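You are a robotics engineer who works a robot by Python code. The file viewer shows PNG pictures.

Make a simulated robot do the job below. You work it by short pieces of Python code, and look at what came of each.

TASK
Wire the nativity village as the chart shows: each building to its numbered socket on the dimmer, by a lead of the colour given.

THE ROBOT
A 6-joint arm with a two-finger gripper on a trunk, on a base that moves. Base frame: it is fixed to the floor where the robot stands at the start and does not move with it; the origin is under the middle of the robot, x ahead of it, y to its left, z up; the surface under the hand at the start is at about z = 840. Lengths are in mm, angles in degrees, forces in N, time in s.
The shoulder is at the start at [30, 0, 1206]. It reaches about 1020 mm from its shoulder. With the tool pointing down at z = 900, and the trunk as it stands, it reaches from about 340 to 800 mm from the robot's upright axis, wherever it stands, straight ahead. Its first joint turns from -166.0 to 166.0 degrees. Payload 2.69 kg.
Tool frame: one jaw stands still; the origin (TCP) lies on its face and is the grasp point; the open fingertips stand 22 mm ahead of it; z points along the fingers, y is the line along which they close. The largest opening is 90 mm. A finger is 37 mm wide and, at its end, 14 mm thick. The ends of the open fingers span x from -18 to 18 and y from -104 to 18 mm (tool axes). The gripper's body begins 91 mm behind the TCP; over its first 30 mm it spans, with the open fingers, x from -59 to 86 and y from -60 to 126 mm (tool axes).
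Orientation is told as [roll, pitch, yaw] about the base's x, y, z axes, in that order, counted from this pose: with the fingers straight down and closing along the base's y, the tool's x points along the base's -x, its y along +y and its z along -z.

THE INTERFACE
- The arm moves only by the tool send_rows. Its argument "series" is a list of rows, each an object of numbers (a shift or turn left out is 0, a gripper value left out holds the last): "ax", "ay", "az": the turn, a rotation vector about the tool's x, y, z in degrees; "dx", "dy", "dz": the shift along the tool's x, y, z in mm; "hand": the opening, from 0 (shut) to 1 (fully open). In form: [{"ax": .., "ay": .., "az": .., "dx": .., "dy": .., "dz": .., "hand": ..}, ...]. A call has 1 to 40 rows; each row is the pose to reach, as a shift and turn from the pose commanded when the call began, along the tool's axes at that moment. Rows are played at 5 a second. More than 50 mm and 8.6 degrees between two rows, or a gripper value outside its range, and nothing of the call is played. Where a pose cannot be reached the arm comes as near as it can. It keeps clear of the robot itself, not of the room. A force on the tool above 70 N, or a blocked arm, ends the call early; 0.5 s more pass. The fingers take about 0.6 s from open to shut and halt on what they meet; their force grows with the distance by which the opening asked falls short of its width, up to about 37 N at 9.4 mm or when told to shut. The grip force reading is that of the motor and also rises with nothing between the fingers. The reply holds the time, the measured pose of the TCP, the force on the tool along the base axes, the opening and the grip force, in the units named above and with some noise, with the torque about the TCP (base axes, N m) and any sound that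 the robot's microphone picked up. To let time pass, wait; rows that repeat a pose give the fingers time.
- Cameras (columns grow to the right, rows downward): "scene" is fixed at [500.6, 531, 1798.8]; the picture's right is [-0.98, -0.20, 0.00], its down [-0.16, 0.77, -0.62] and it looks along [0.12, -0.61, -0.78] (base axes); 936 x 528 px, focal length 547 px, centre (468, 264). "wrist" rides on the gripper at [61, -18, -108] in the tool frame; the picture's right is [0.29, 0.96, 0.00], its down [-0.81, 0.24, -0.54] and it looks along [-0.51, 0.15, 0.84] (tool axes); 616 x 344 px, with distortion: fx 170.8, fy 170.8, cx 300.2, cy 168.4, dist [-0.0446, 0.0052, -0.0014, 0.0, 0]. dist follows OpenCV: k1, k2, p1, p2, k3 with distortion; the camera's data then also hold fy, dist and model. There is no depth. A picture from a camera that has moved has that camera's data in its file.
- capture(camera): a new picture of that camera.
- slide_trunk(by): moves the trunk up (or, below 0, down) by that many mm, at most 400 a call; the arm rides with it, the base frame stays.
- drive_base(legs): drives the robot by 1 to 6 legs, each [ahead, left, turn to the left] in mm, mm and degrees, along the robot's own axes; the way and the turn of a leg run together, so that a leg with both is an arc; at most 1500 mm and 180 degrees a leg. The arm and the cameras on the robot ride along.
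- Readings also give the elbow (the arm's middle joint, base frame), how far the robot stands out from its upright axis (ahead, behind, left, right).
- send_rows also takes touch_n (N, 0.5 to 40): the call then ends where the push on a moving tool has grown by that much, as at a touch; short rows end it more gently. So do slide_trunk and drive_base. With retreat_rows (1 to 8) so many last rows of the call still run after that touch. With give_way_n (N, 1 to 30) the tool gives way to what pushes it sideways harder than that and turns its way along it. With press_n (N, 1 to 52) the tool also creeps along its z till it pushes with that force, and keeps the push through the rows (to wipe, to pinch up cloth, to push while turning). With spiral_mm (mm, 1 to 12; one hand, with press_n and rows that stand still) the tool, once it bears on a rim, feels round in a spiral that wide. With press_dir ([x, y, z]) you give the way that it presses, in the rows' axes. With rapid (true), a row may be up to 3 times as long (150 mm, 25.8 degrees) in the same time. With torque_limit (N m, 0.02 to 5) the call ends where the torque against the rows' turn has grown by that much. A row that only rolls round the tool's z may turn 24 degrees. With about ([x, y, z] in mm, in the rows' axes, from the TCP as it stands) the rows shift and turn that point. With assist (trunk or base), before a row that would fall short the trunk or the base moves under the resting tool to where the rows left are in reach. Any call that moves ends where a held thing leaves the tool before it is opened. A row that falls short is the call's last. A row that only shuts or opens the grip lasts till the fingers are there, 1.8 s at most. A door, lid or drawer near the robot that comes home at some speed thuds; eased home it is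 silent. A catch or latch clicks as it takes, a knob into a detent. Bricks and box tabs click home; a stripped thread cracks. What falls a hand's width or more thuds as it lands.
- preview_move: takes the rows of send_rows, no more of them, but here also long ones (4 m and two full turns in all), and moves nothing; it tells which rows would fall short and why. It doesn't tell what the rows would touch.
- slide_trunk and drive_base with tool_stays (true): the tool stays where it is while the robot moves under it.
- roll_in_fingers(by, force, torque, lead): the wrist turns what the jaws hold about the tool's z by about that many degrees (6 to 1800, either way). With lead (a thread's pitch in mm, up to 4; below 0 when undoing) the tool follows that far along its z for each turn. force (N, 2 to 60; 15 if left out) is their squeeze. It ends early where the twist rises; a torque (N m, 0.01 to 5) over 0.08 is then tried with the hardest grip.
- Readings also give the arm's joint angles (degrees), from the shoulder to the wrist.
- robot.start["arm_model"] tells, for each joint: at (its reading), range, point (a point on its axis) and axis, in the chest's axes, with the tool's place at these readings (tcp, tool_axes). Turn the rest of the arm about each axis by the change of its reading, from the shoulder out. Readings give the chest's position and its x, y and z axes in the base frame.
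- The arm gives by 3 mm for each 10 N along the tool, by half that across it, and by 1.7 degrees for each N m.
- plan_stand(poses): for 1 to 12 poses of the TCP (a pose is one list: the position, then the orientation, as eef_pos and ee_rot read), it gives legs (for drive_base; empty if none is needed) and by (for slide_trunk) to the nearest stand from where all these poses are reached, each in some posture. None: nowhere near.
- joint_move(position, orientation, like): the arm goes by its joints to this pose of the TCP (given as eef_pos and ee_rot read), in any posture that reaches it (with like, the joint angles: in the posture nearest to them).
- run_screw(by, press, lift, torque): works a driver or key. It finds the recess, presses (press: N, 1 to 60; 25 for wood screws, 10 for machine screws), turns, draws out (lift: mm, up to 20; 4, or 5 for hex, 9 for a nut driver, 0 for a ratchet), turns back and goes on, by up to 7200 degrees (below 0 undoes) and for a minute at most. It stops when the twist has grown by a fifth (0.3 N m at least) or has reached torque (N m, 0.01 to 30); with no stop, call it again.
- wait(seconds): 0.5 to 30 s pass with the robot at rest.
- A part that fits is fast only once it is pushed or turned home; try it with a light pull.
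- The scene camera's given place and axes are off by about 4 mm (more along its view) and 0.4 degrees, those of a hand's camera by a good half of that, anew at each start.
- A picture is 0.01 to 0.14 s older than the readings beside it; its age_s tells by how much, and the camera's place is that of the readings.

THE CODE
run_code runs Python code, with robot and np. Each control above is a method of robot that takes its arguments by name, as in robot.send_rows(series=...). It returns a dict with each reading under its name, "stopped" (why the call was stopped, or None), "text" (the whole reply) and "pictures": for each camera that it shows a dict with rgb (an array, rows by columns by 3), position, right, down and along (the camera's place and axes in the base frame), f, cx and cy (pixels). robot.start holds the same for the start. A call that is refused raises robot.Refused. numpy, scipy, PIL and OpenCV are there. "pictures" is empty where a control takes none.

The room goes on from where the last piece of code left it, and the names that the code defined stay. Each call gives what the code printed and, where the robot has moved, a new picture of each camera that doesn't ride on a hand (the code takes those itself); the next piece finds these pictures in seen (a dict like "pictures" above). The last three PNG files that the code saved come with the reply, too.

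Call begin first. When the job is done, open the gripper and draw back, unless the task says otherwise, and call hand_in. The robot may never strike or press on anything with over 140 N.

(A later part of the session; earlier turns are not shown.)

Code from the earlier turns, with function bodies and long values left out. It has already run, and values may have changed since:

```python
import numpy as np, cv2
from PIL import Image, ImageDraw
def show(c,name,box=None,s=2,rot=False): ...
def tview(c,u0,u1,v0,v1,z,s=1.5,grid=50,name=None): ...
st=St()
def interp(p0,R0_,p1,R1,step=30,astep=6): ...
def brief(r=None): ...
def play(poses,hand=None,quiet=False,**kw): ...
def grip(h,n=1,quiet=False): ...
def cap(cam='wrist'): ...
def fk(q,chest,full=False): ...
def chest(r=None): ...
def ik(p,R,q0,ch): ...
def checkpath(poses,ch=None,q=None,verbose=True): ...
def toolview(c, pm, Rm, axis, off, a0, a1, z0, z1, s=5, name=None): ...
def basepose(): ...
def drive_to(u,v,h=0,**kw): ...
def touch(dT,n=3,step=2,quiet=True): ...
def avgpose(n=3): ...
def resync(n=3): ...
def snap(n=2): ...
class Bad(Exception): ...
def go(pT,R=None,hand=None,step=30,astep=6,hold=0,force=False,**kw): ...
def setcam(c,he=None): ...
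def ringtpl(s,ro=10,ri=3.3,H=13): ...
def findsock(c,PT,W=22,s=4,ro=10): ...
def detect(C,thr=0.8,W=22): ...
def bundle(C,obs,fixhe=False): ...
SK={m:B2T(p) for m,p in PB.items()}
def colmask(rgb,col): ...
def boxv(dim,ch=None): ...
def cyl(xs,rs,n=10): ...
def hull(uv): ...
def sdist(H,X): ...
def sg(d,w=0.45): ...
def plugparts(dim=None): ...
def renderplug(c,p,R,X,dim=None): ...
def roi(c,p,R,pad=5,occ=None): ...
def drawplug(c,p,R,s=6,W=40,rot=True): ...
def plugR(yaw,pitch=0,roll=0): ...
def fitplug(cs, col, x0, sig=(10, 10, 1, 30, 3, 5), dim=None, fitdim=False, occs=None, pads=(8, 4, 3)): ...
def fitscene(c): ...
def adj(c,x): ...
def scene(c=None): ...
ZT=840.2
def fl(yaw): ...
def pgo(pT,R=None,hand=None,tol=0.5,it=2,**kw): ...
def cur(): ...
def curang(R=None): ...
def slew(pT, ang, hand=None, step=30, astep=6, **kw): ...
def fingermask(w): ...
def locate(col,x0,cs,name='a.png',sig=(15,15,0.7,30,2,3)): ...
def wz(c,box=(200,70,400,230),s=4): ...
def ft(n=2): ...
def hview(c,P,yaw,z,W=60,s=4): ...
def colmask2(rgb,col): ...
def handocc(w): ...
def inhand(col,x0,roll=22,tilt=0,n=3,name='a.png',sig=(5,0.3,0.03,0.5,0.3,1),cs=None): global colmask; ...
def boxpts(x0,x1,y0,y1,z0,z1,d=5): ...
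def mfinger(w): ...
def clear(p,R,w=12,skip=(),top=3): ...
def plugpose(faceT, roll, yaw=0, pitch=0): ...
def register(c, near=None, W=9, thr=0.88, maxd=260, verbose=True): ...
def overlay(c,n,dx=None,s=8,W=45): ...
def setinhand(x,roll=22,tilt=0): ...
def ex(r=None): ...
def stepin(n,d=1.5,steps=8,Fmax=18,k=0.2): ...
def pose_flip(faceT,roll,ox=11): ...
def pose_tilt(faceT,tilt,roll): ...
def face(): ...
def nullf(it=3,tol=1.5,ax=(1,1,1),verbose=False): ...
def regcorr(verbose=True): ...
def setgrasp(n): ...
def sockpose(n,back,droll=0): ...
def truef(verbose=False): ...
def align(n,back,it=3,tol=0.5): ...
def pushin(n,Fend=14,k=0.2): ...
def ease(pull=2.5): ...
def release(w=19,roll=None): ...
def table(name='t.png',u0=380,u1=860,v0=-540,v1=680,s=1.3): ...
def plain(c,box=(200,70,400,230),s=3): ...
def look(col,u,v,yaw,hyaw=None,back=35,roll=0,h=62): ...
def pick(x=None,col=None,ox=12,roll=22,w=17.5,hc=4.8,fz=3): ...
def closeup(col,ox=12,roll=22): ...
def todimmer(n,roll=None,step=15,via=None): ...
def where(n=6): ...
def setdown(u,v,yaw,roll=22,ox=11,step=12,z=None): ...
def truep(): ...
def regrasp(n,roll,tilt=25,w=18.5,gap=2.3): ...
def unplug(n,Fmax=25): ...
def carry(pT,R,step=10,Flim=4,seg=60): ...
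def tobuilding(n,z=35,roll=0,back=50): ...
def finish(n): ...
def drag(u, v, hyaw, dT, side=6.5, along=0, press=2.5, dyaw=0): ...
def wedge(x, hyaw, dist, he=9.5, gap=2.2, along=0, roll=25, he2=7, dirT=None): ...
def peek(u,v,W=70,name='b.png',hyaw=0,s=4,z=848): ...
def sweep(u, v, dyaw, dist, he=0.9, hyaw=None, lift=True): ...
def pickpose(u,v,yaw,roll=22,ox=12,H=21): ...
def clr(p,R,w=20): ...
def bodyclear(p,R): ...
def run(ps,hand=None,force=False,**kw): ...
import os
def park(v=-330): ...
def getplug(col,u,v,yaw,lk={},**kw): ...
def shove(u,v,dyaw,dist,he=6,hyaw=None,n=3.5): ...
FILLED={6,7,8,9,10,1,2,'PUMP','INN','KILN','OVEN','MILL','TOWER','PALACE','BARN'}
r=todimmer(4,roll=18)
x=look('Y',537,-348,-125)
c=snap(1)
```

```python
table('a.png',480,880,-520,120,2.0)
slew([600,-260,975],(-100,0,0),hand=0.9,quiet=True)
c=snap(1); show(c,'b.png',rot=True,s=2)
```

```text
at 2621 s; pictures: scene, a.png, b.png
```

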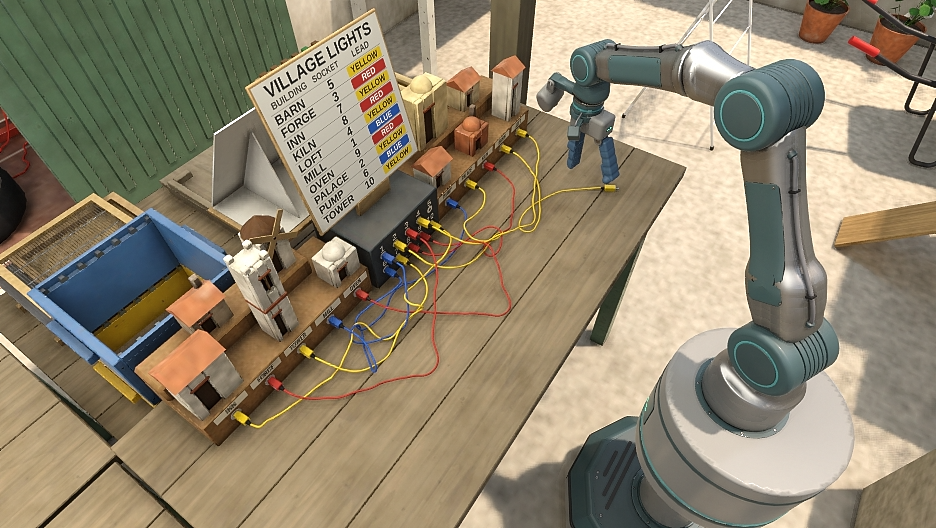

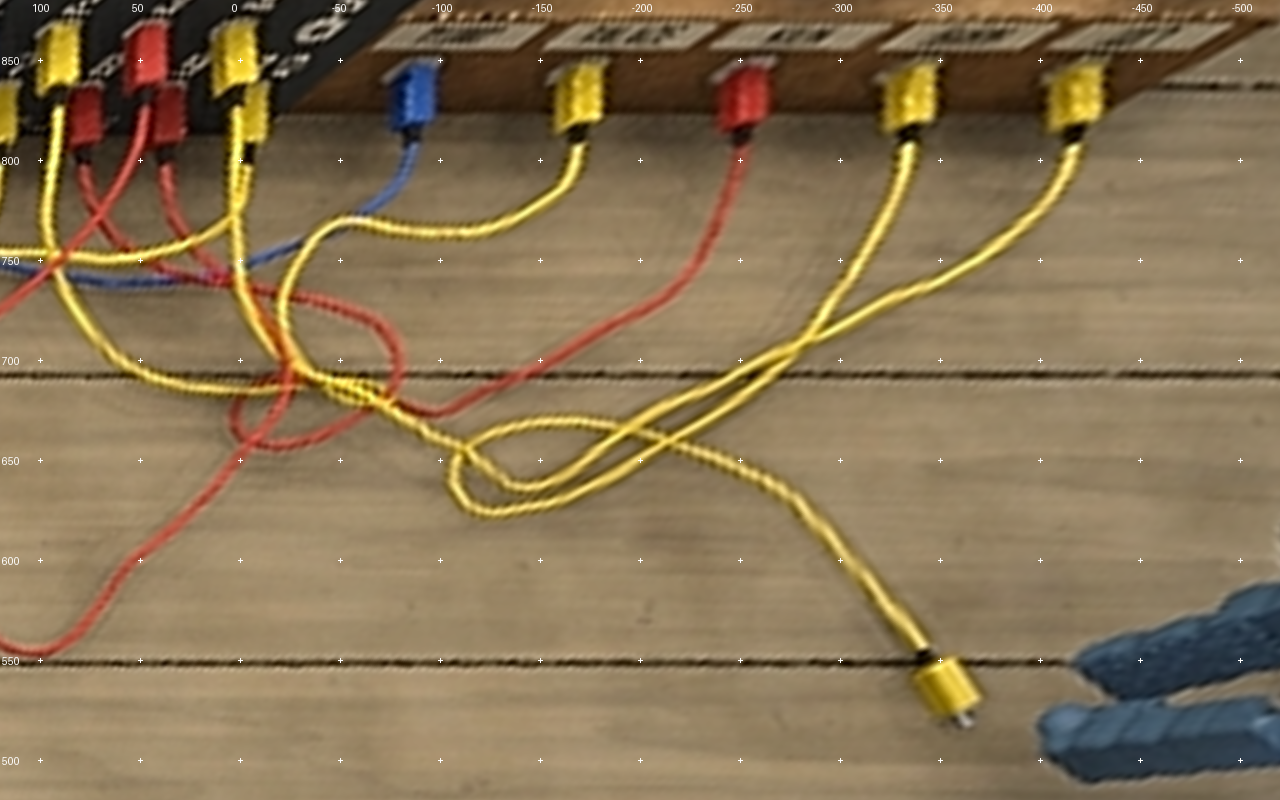

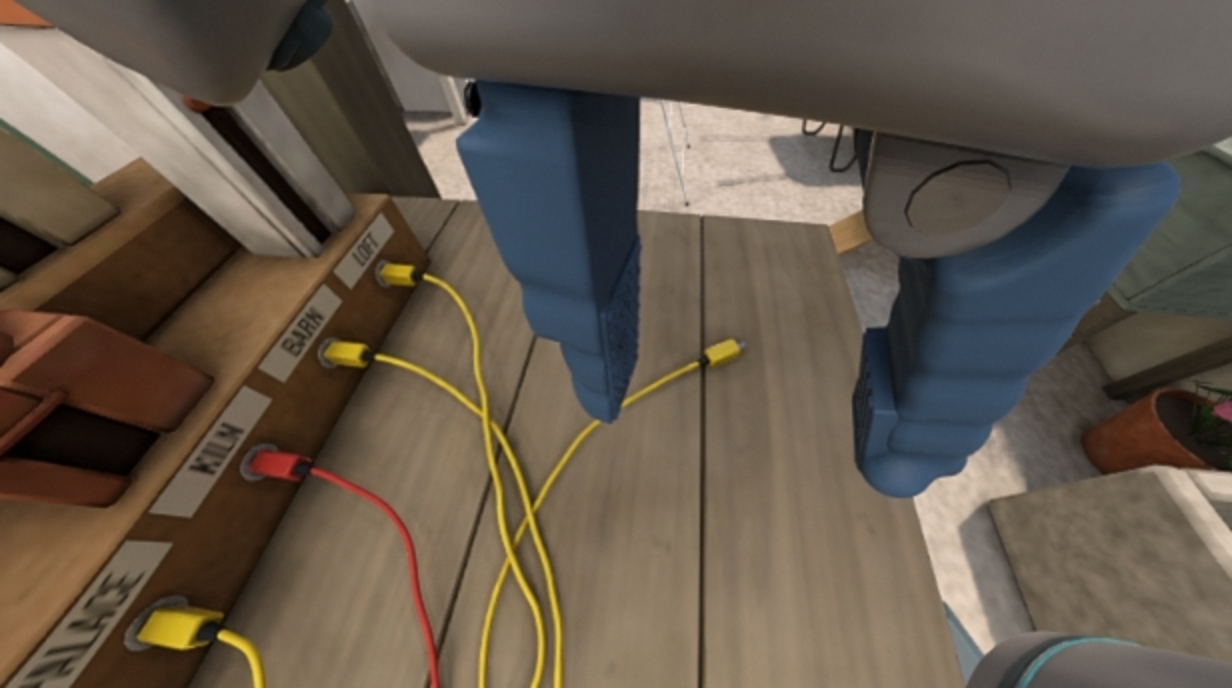

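```python
slew([535,-350,945],(-150,0,0),hand=0.3,quiet=True)
getplug('Y',536.9,-350.5,-150.8)
brief()
c=snap(1); show(c,'b.png',rot=True,s=2)
```

```text
plug [ 537.  -350.5  846.6 -152.9    0.    -0. ] e 0.21
plug [ 535.7 -351.2  846.6 -153.3    0.    -0. ] e 0.09
  rel 12.9 -3.1 h 37.4
  down H 24.7 [-1.7 -0.4  1.6]
  closed H 19.4 open 12.3 gf 37.0 [-1.2 -0.5  4.6] [-1.2  0.3  4.9]
  lifted open 12.3 
in hand [ 12.5  -3.1 -14.   -0.   -0.   -0.1] e 0.22
in hand [ 12.4  -3.2 -13.9  -0.   -2.4  -2.8] e 0.22
t2638 T [ 548.6 -347.1  878.5] yaw -152.8 tilt 0.4 roll 21.7 F [-0.3 -0.8 -0.3] open 12.3 gf 37.1 q [32, 25, 0, 110, -24, 28, 141] 
   >> joints allow a turn about the tool's z of: [30.0, -310.0]
at 2638 s; pictures: scene, a.png, b.png
```

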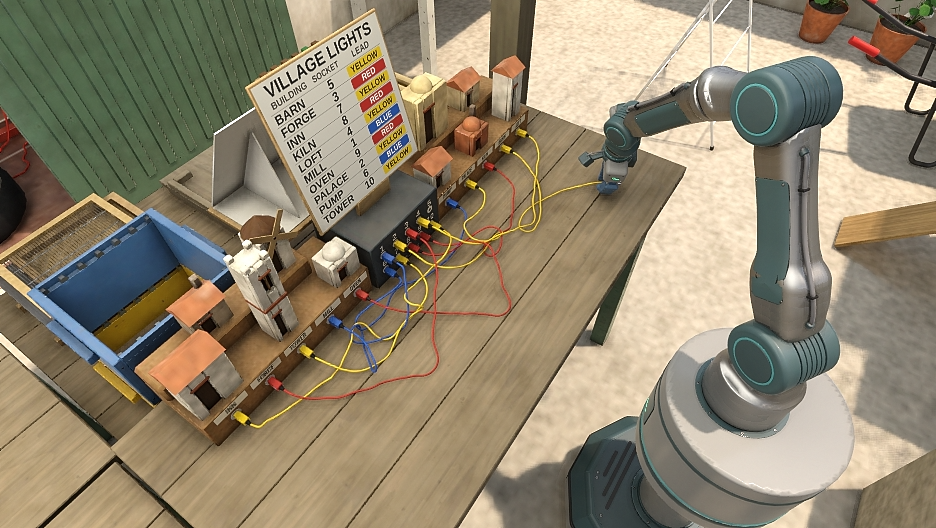

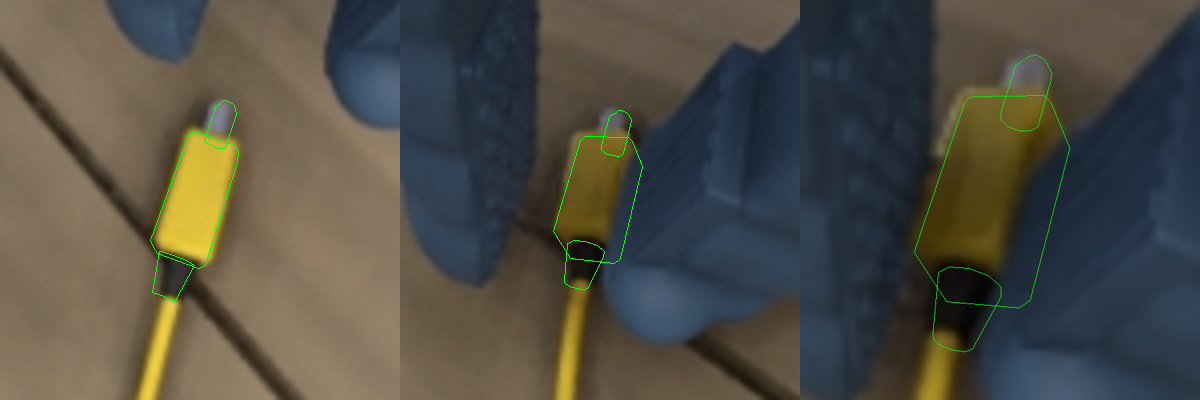

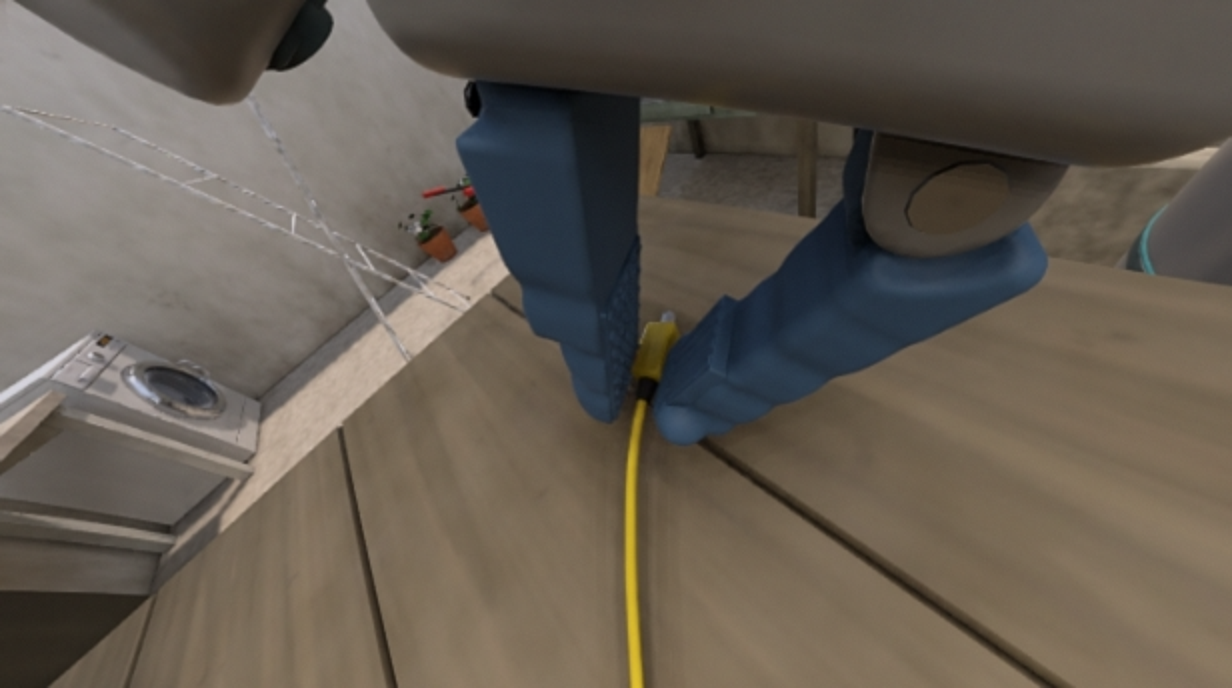

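```python
slew([560,-310,ZT+90],(-140,0,20),step=12,astep=5,quiet=True); print(ft(2)[0])
slew([590,-230,ZT+135],(-95,0,18),step=12,astep=5,quiet=True); print(ft(2)[0])
slew([630,-130,ZT+145],(-45,0,18),step=12,astep=5,quiet=True); print(ft(2)[0])
table('a.png',480,880,-520,120,2.0)
c=snap(1); show(c,'b.png',rot=True,s=2)
```

```text
[ 0.08785552 -0.09330814 -0.1       ]
[ 0.01588079 -0.0638185  -0.255     ]
[-0.11230147 -0.00365781 -0.05      ]
at 2648 s; pictures: scene, a.png, b.png
```

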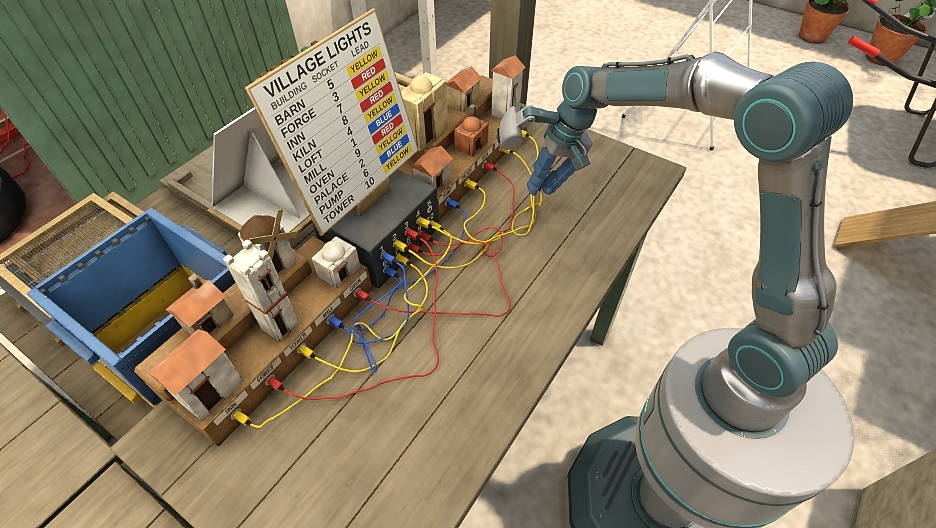

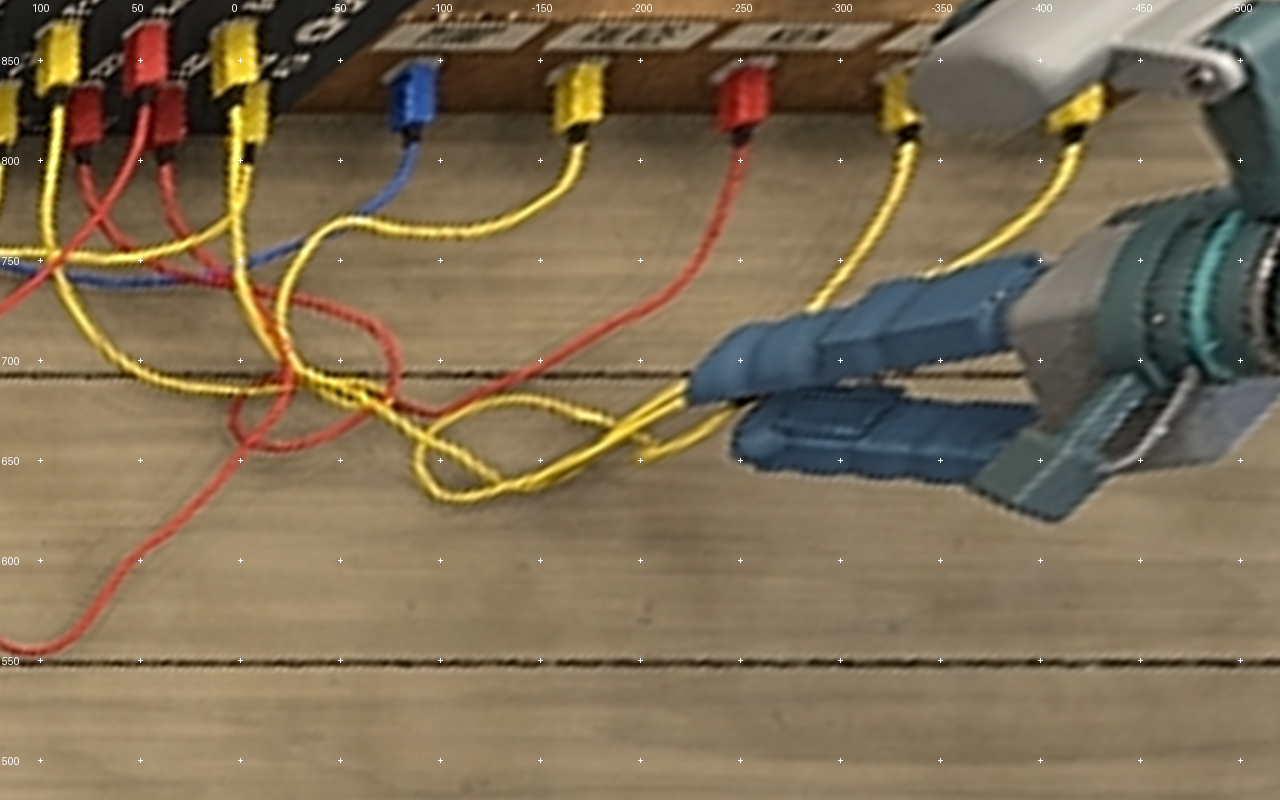

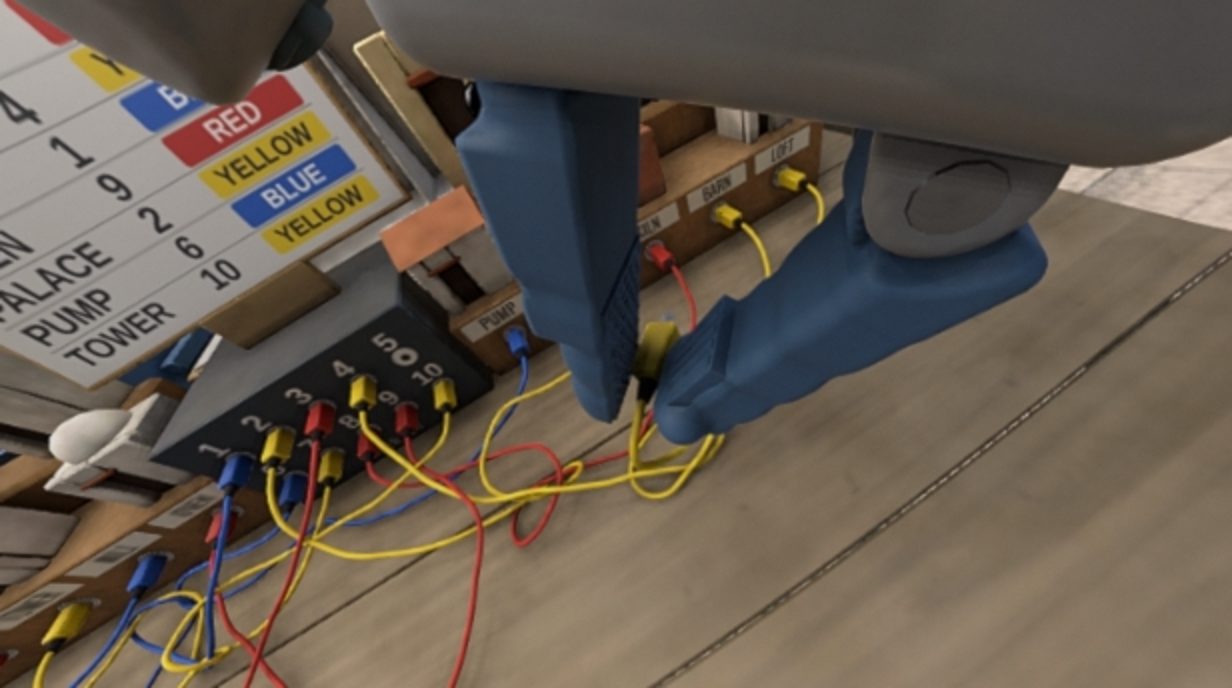

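```python
slew([655,-70,975],(-15,0,18),step=8,astep=4,quiet=True,touch_n=3); print(st.r['stopped'],ft(2)[0],cur())
slew([700,0,960],(0,0,18),step=8,astep=4,quiet=True,touch_n=3); print(st.r['stopped'],ft(2)[0],cur())
table('a.png',480,880,-520,120,2.0)
c=snap(1); show(c,'b.png',rot=True,s=2)
```

```text
None [-0.00665676  0.06768078 -0.175     ] [655. -70. 975.]
None [-0.3969515 -0.2041556  0.02     ] [700.   0. 960.]
at 2659 s; pictures: scene, a.png, b.png
```

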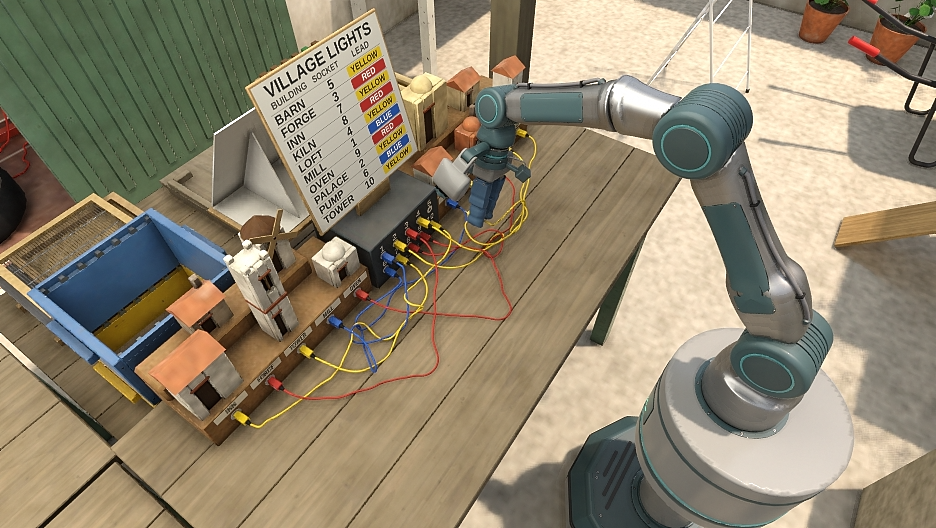

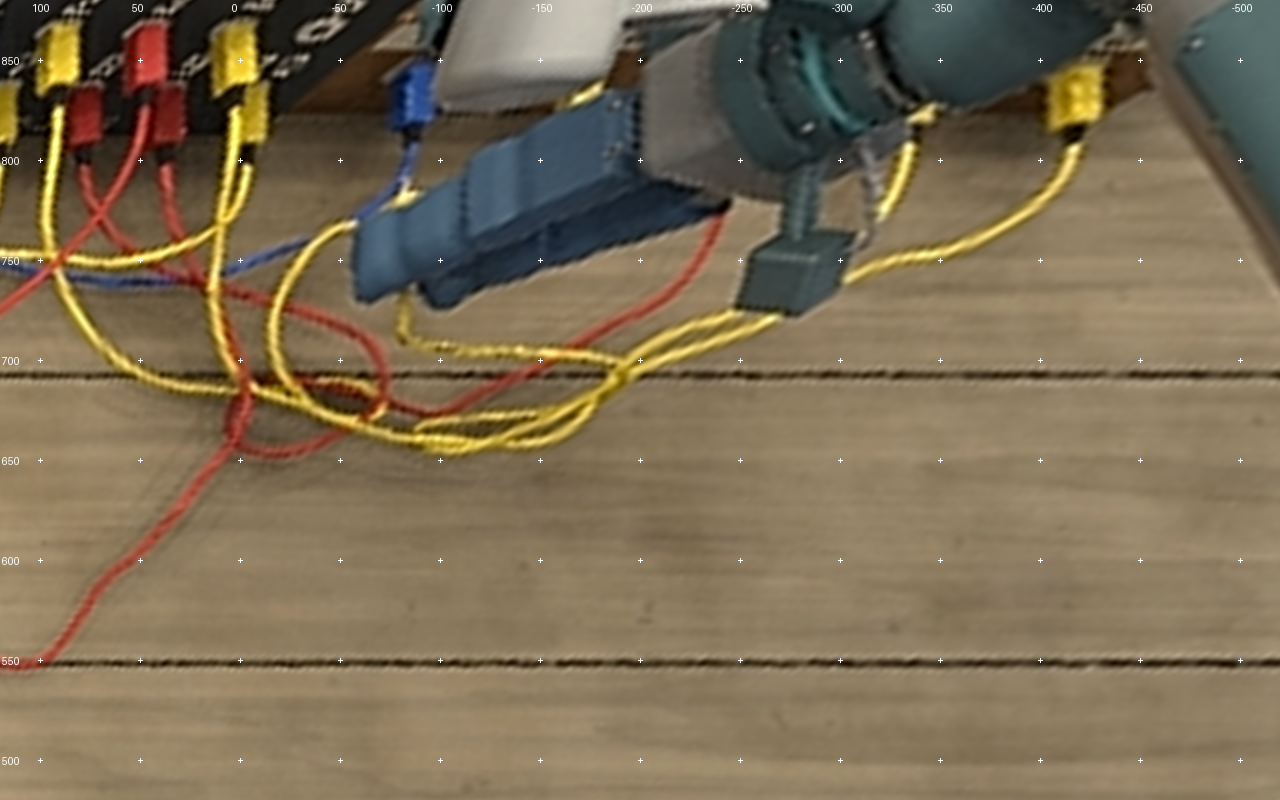

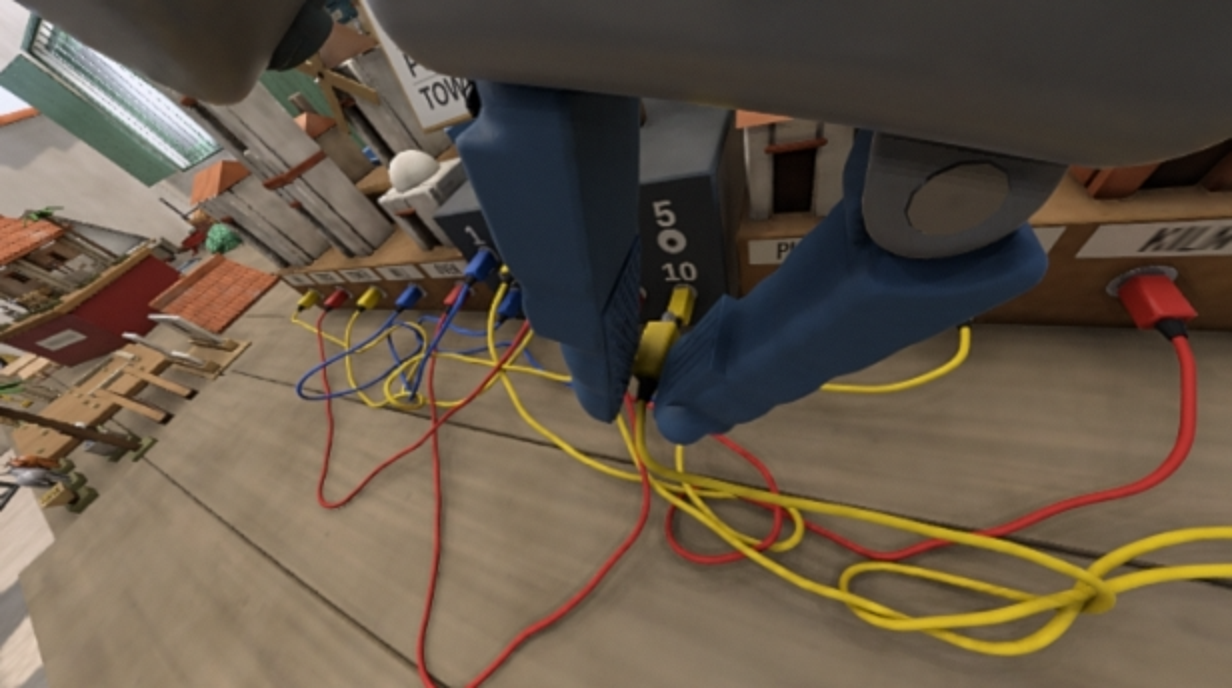

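```python
slew([725,20,948],(0,0,18),step=4,quiet=True,touch_n=2.5); print(st.r['stopped'],ft(3)[0],cur())
slew([745,24,944],(0,0,18),step=4,quiet=True,touch_n=2.5); print(st.r['stopped'],ft(3)[0],cur())
table('a.png',480,880,-520,120,2.0)
c=snap(1); show(c,'b.png',rot=True,s=2)
```

```text
None [ 0.06087257 -0.20579136  0.01333333] [725.  20. 948.]
None [-0.27163187 -0.24021868 -0.11333333] [745.  24. 944.]
at 2666 s; pictures: scene, a.png, b.png
```

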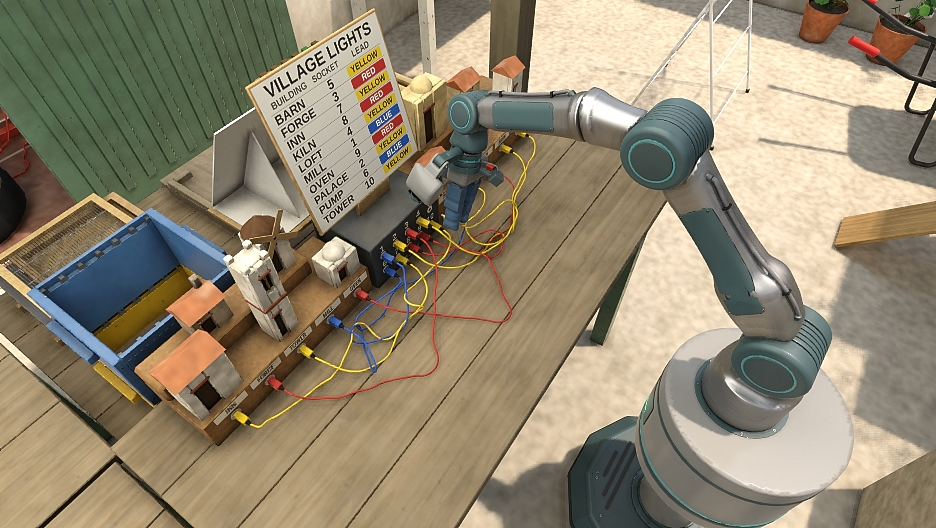

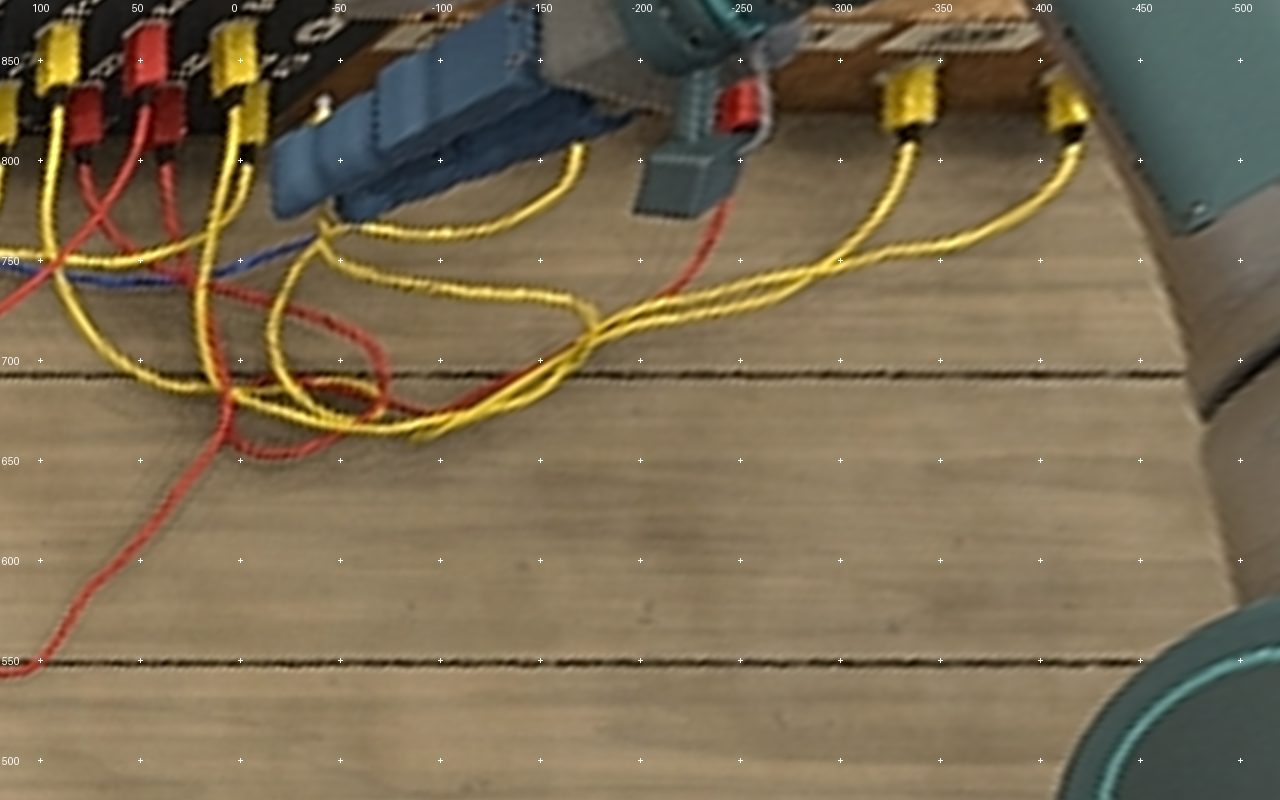

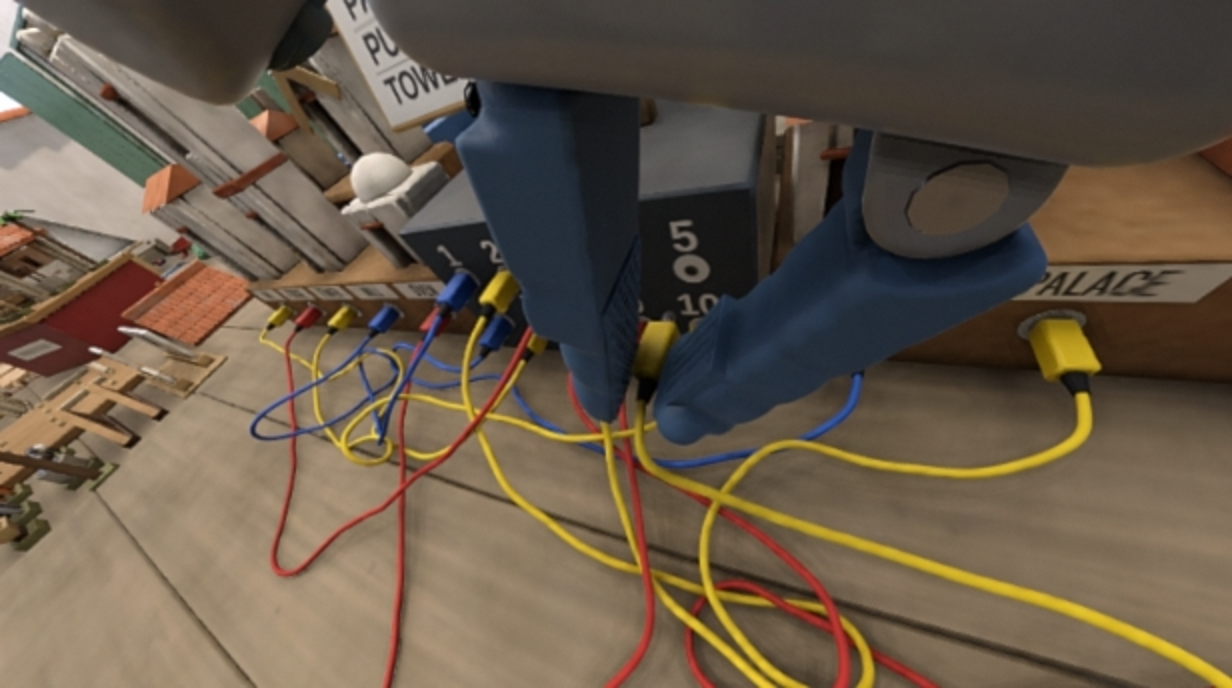

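```python
todimmer(5,roll=18); brief(); print(ft(3)[0])
c=snap(1); show(c,'b.png',rot=True,s=2)
```

```text
t2667 T [739.   25.6 943.9] yaw 0.1 tilt 0.4 roll 17.8 F [ 0.3 -0.9 -0.3] open 12.3 gf 36.8 q [4, 39, 0, 73, 19, 70, -11] 
   >> joints allow a turn about the tool's z of: [180.0, -160.0]
  align [-6.1  2.4  0. ] 1
  align [ 0.8 -0.8 -0.2] 1
  align [ 0.8  0.4 -0.3] 1
t2671 T [772.6  24.  938.5] yaw 0.1 tilt 0.3 roll 17.8 F [ 0.3 -0.3 -1. ] open 12.3 gf 36.7 q [4, 45, 0, 64, 19, 73, -10] 
   >> mean force: [-0.17, -0.28, -0.38]
[0.12742495 0.00637655 0.03      ]
at 2674 s; pictures: scene, a.png, b.png
```

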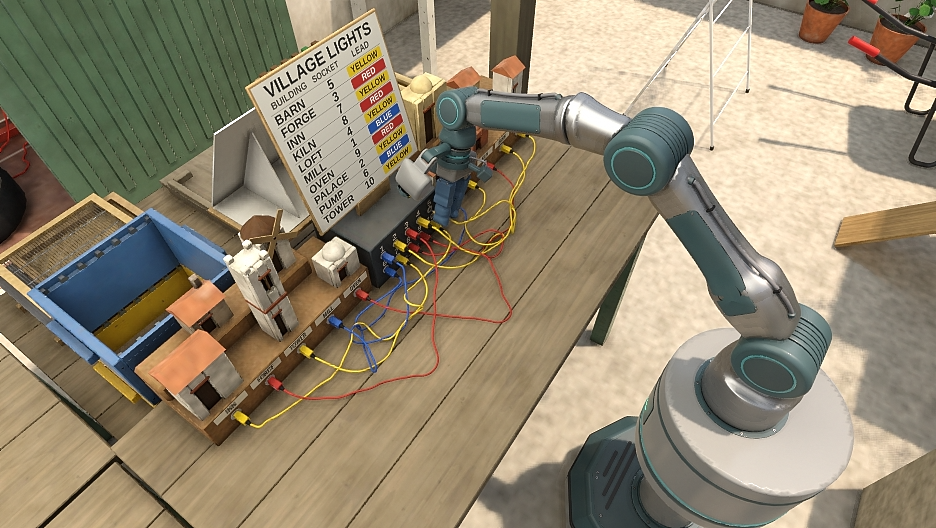

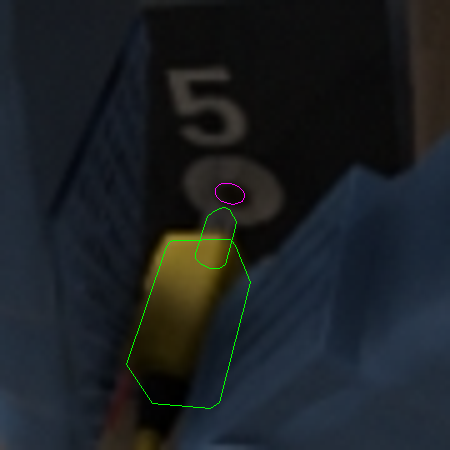

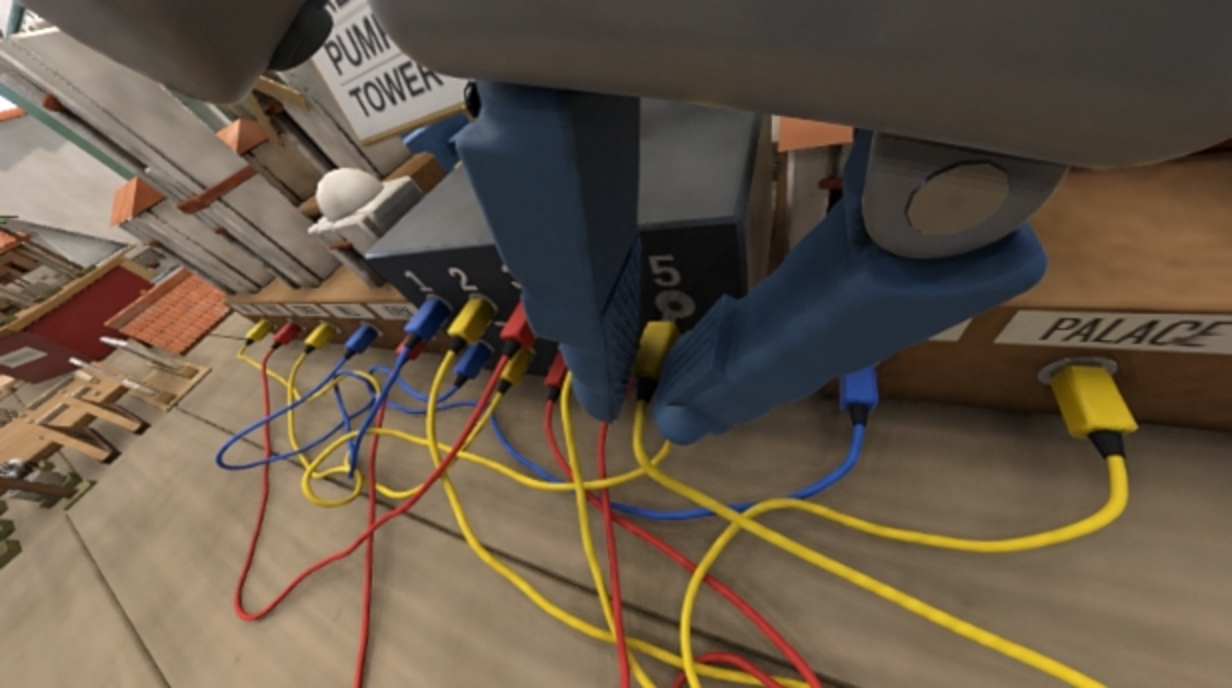

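```python
finish(5); brief()
c=snap(1); show(c,'b.png',rot=True,s=2)
```

```text
in [-8.5  0.3  0. ] [-3.1 -0.7  0.7] 12.3 
  in [-7.3  0.3  0.5] [-5.  -1.   1.6] 12.3 
  in [-4.9 -0.4 -0.3] [-7.9 -0.5 -0. ] 12.3 
  in [-4.4 -0.4 -0.3] [-9.8 -0.   0.3] 12.3 
  in [-3.2  0.2  0.9] [-7.6 -0.1 -0.4] 12.3 
  in [-0.9  0.9 -0.1] [-7.8  0.2  1.6] 12.3 heard: snap
  in [-0.8  0.9 -0.1] [-16.    0.5   3. ] 12.3 
  (no sockets seen)
  end [-0.8  0.9 -0.1] snap True
  eased [ 1.8 -1.7 -1.1]
  released 
t2694 T [752.1  15.7 976.7] yaw -0.0 tilt 0.2 roll 17.9 F [ 0.  -0.9 -1.1] open 19.0 gf 0.0 q [5, 40, 0, 66, 18, 76, -10] 
   >> joints allow a turn about the tool's z of: [180.0, -160.0]
at 2694 s; pictures: scene, b.png
```

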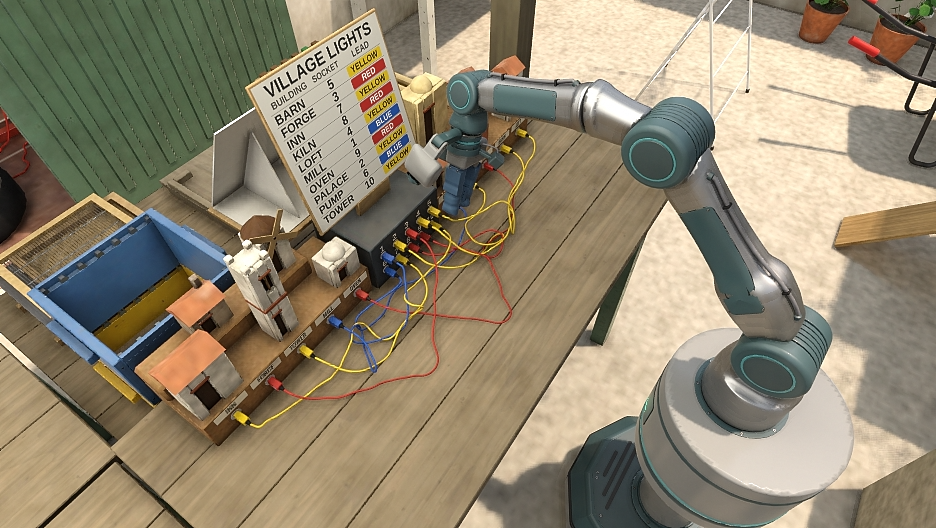

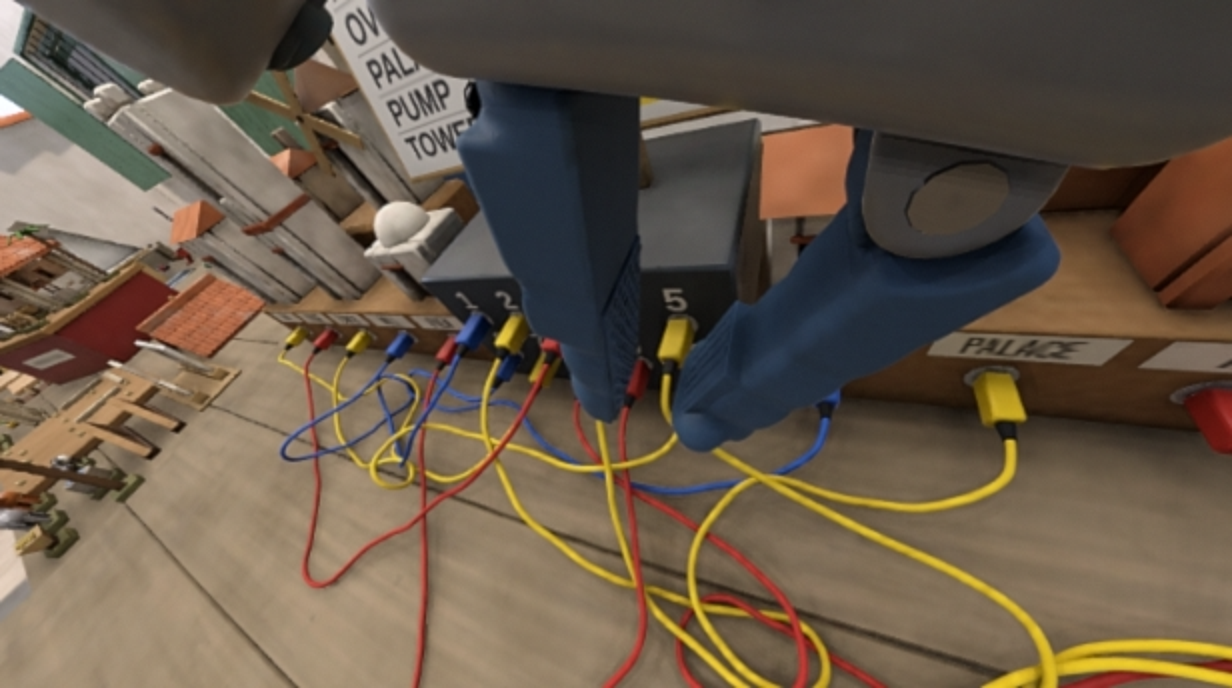

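```python
FILLED.add(5)
go([720,15,990],quiet=True,step=12)
print({k:np.round(v,1) if isinstance(v,np.ndarray) else v for k,v in SK.items()})
ims=[]
for v in (75,165):
    slew([735,v+0,995],(0,0,0),hand=1,quiet=True)
    c=snap(2); show(c,'z.png',rot=True,s=3)
    ims.append(np.array(Image.open('z.png').convert('RGB'))[400:1000,500:1500])
os.remove('z.png')
Image.fromarray(np.vstack(ims)).save('b.png'); brief()
```

```text
{1: array([814.3, 180.6, 924.7]), 6: array([814.4, 180.7, 878.7]), 2: array([814.3, 140.6, 924.7]), 7: array([814.4, 140.6, 878.7]), 3: array([814.3, 100.6, 924.8]), 8: array([814.4, 100.6, 878.7]), 4: array([814.3,  60.6, 924.8]), 9: array([814.4,  60.6, 878.7]), 5: array([814.3,  20.6, 924.8]), 10: array([814.4,  20.6, 878.7]), 'INN': array([823.8, 579.6, 878.5]), 'FORGE': array([824. , 499.9, 878.5]), 'TOWER': array([824.1, 420.2, 878.4]), 'MILL': array([824.3, 340.5, 878.3]), 'OVEN': array([824.5, 260.7, 878.3]), 'PUMP': array([824.6, -59.4, 878.1]), 'PALACE': array([ 824.4, -139.2,  878.2]), 'KILN': array([ 824.3, -219. ,  878.3]), 'BARN': array([ 824.2, -298.8,  878.3]), 'LOFT': array([ 824.1, -378.6,  878.4])}
t2701 T [734.1 167.4 993.5] yaw 0.0 tilt 0.2 roll -0.2 F [-0.7 -0.3  0.3] open 89.6 gf 0.1 q [-15, 39, 0, 63, 0, 77, 15] 
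   >> mean force: [0.15, 0.32, -0.08]
at 2701 s; pictures: scene, b.png
```

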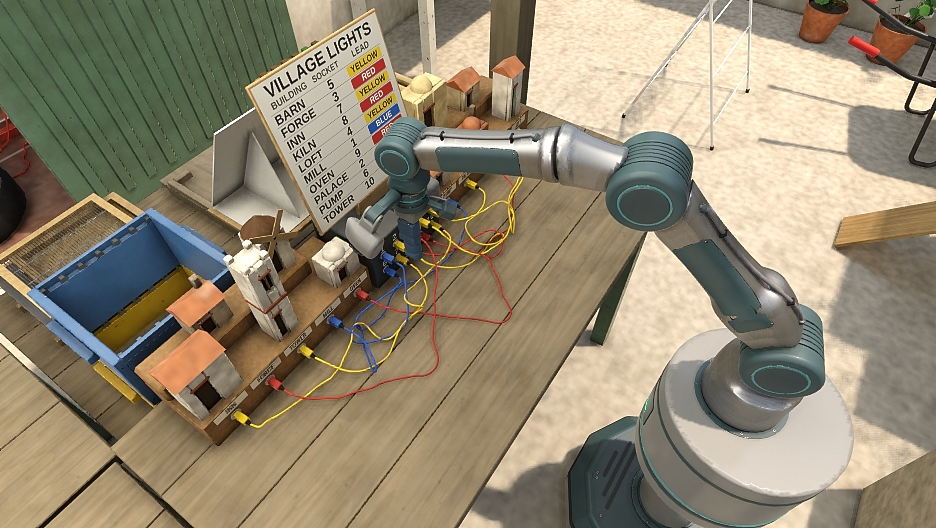

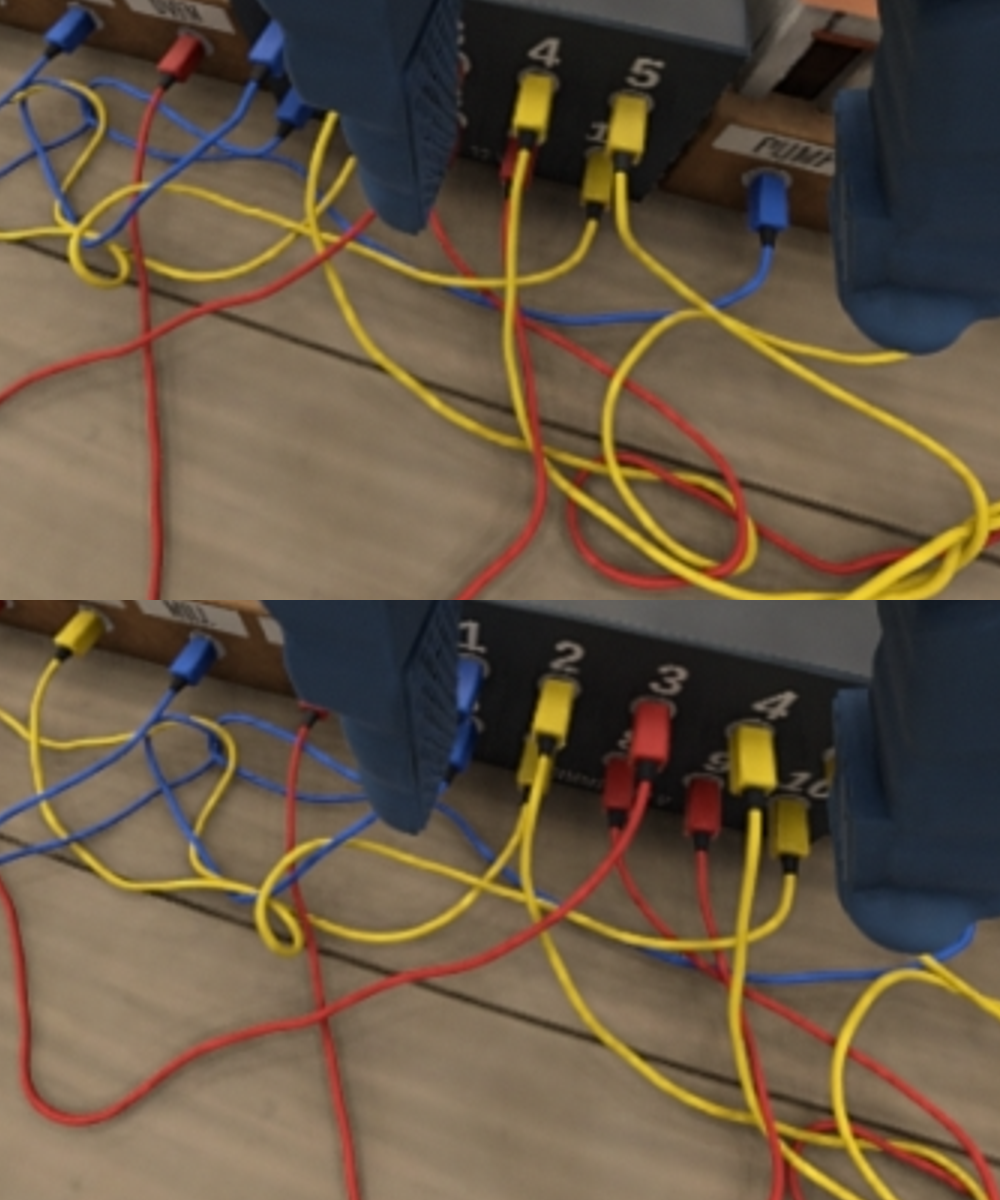

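```python
slew([600,100,1040],(0,0,0),hand=1,quiet=True)
slew([470,-150,1060],(-20,0,0),hand=1,quiet=True)
robot.wait(seconds=3)
S=scene()
tview(S,740,850,-20,220,924.7,5,name='a.png')
tview(S,740,860,0,620,878.5,2.6,name='z1.png')
tview(S,740,860,-420,200,878.5,2.6,name='z2.png')
Image.fromarray(np.vstack([np.array(Image.open(n).convert('RGB')) for n in('z1.png','z2.png')])).save('b.png')
os.remove('z1.png'); os.remove('z2.png')
table('c.png',480,880,-460,640,1.5)
```

```text
at 2709 s; pictures: scene, a.png, b.png, c.png
```

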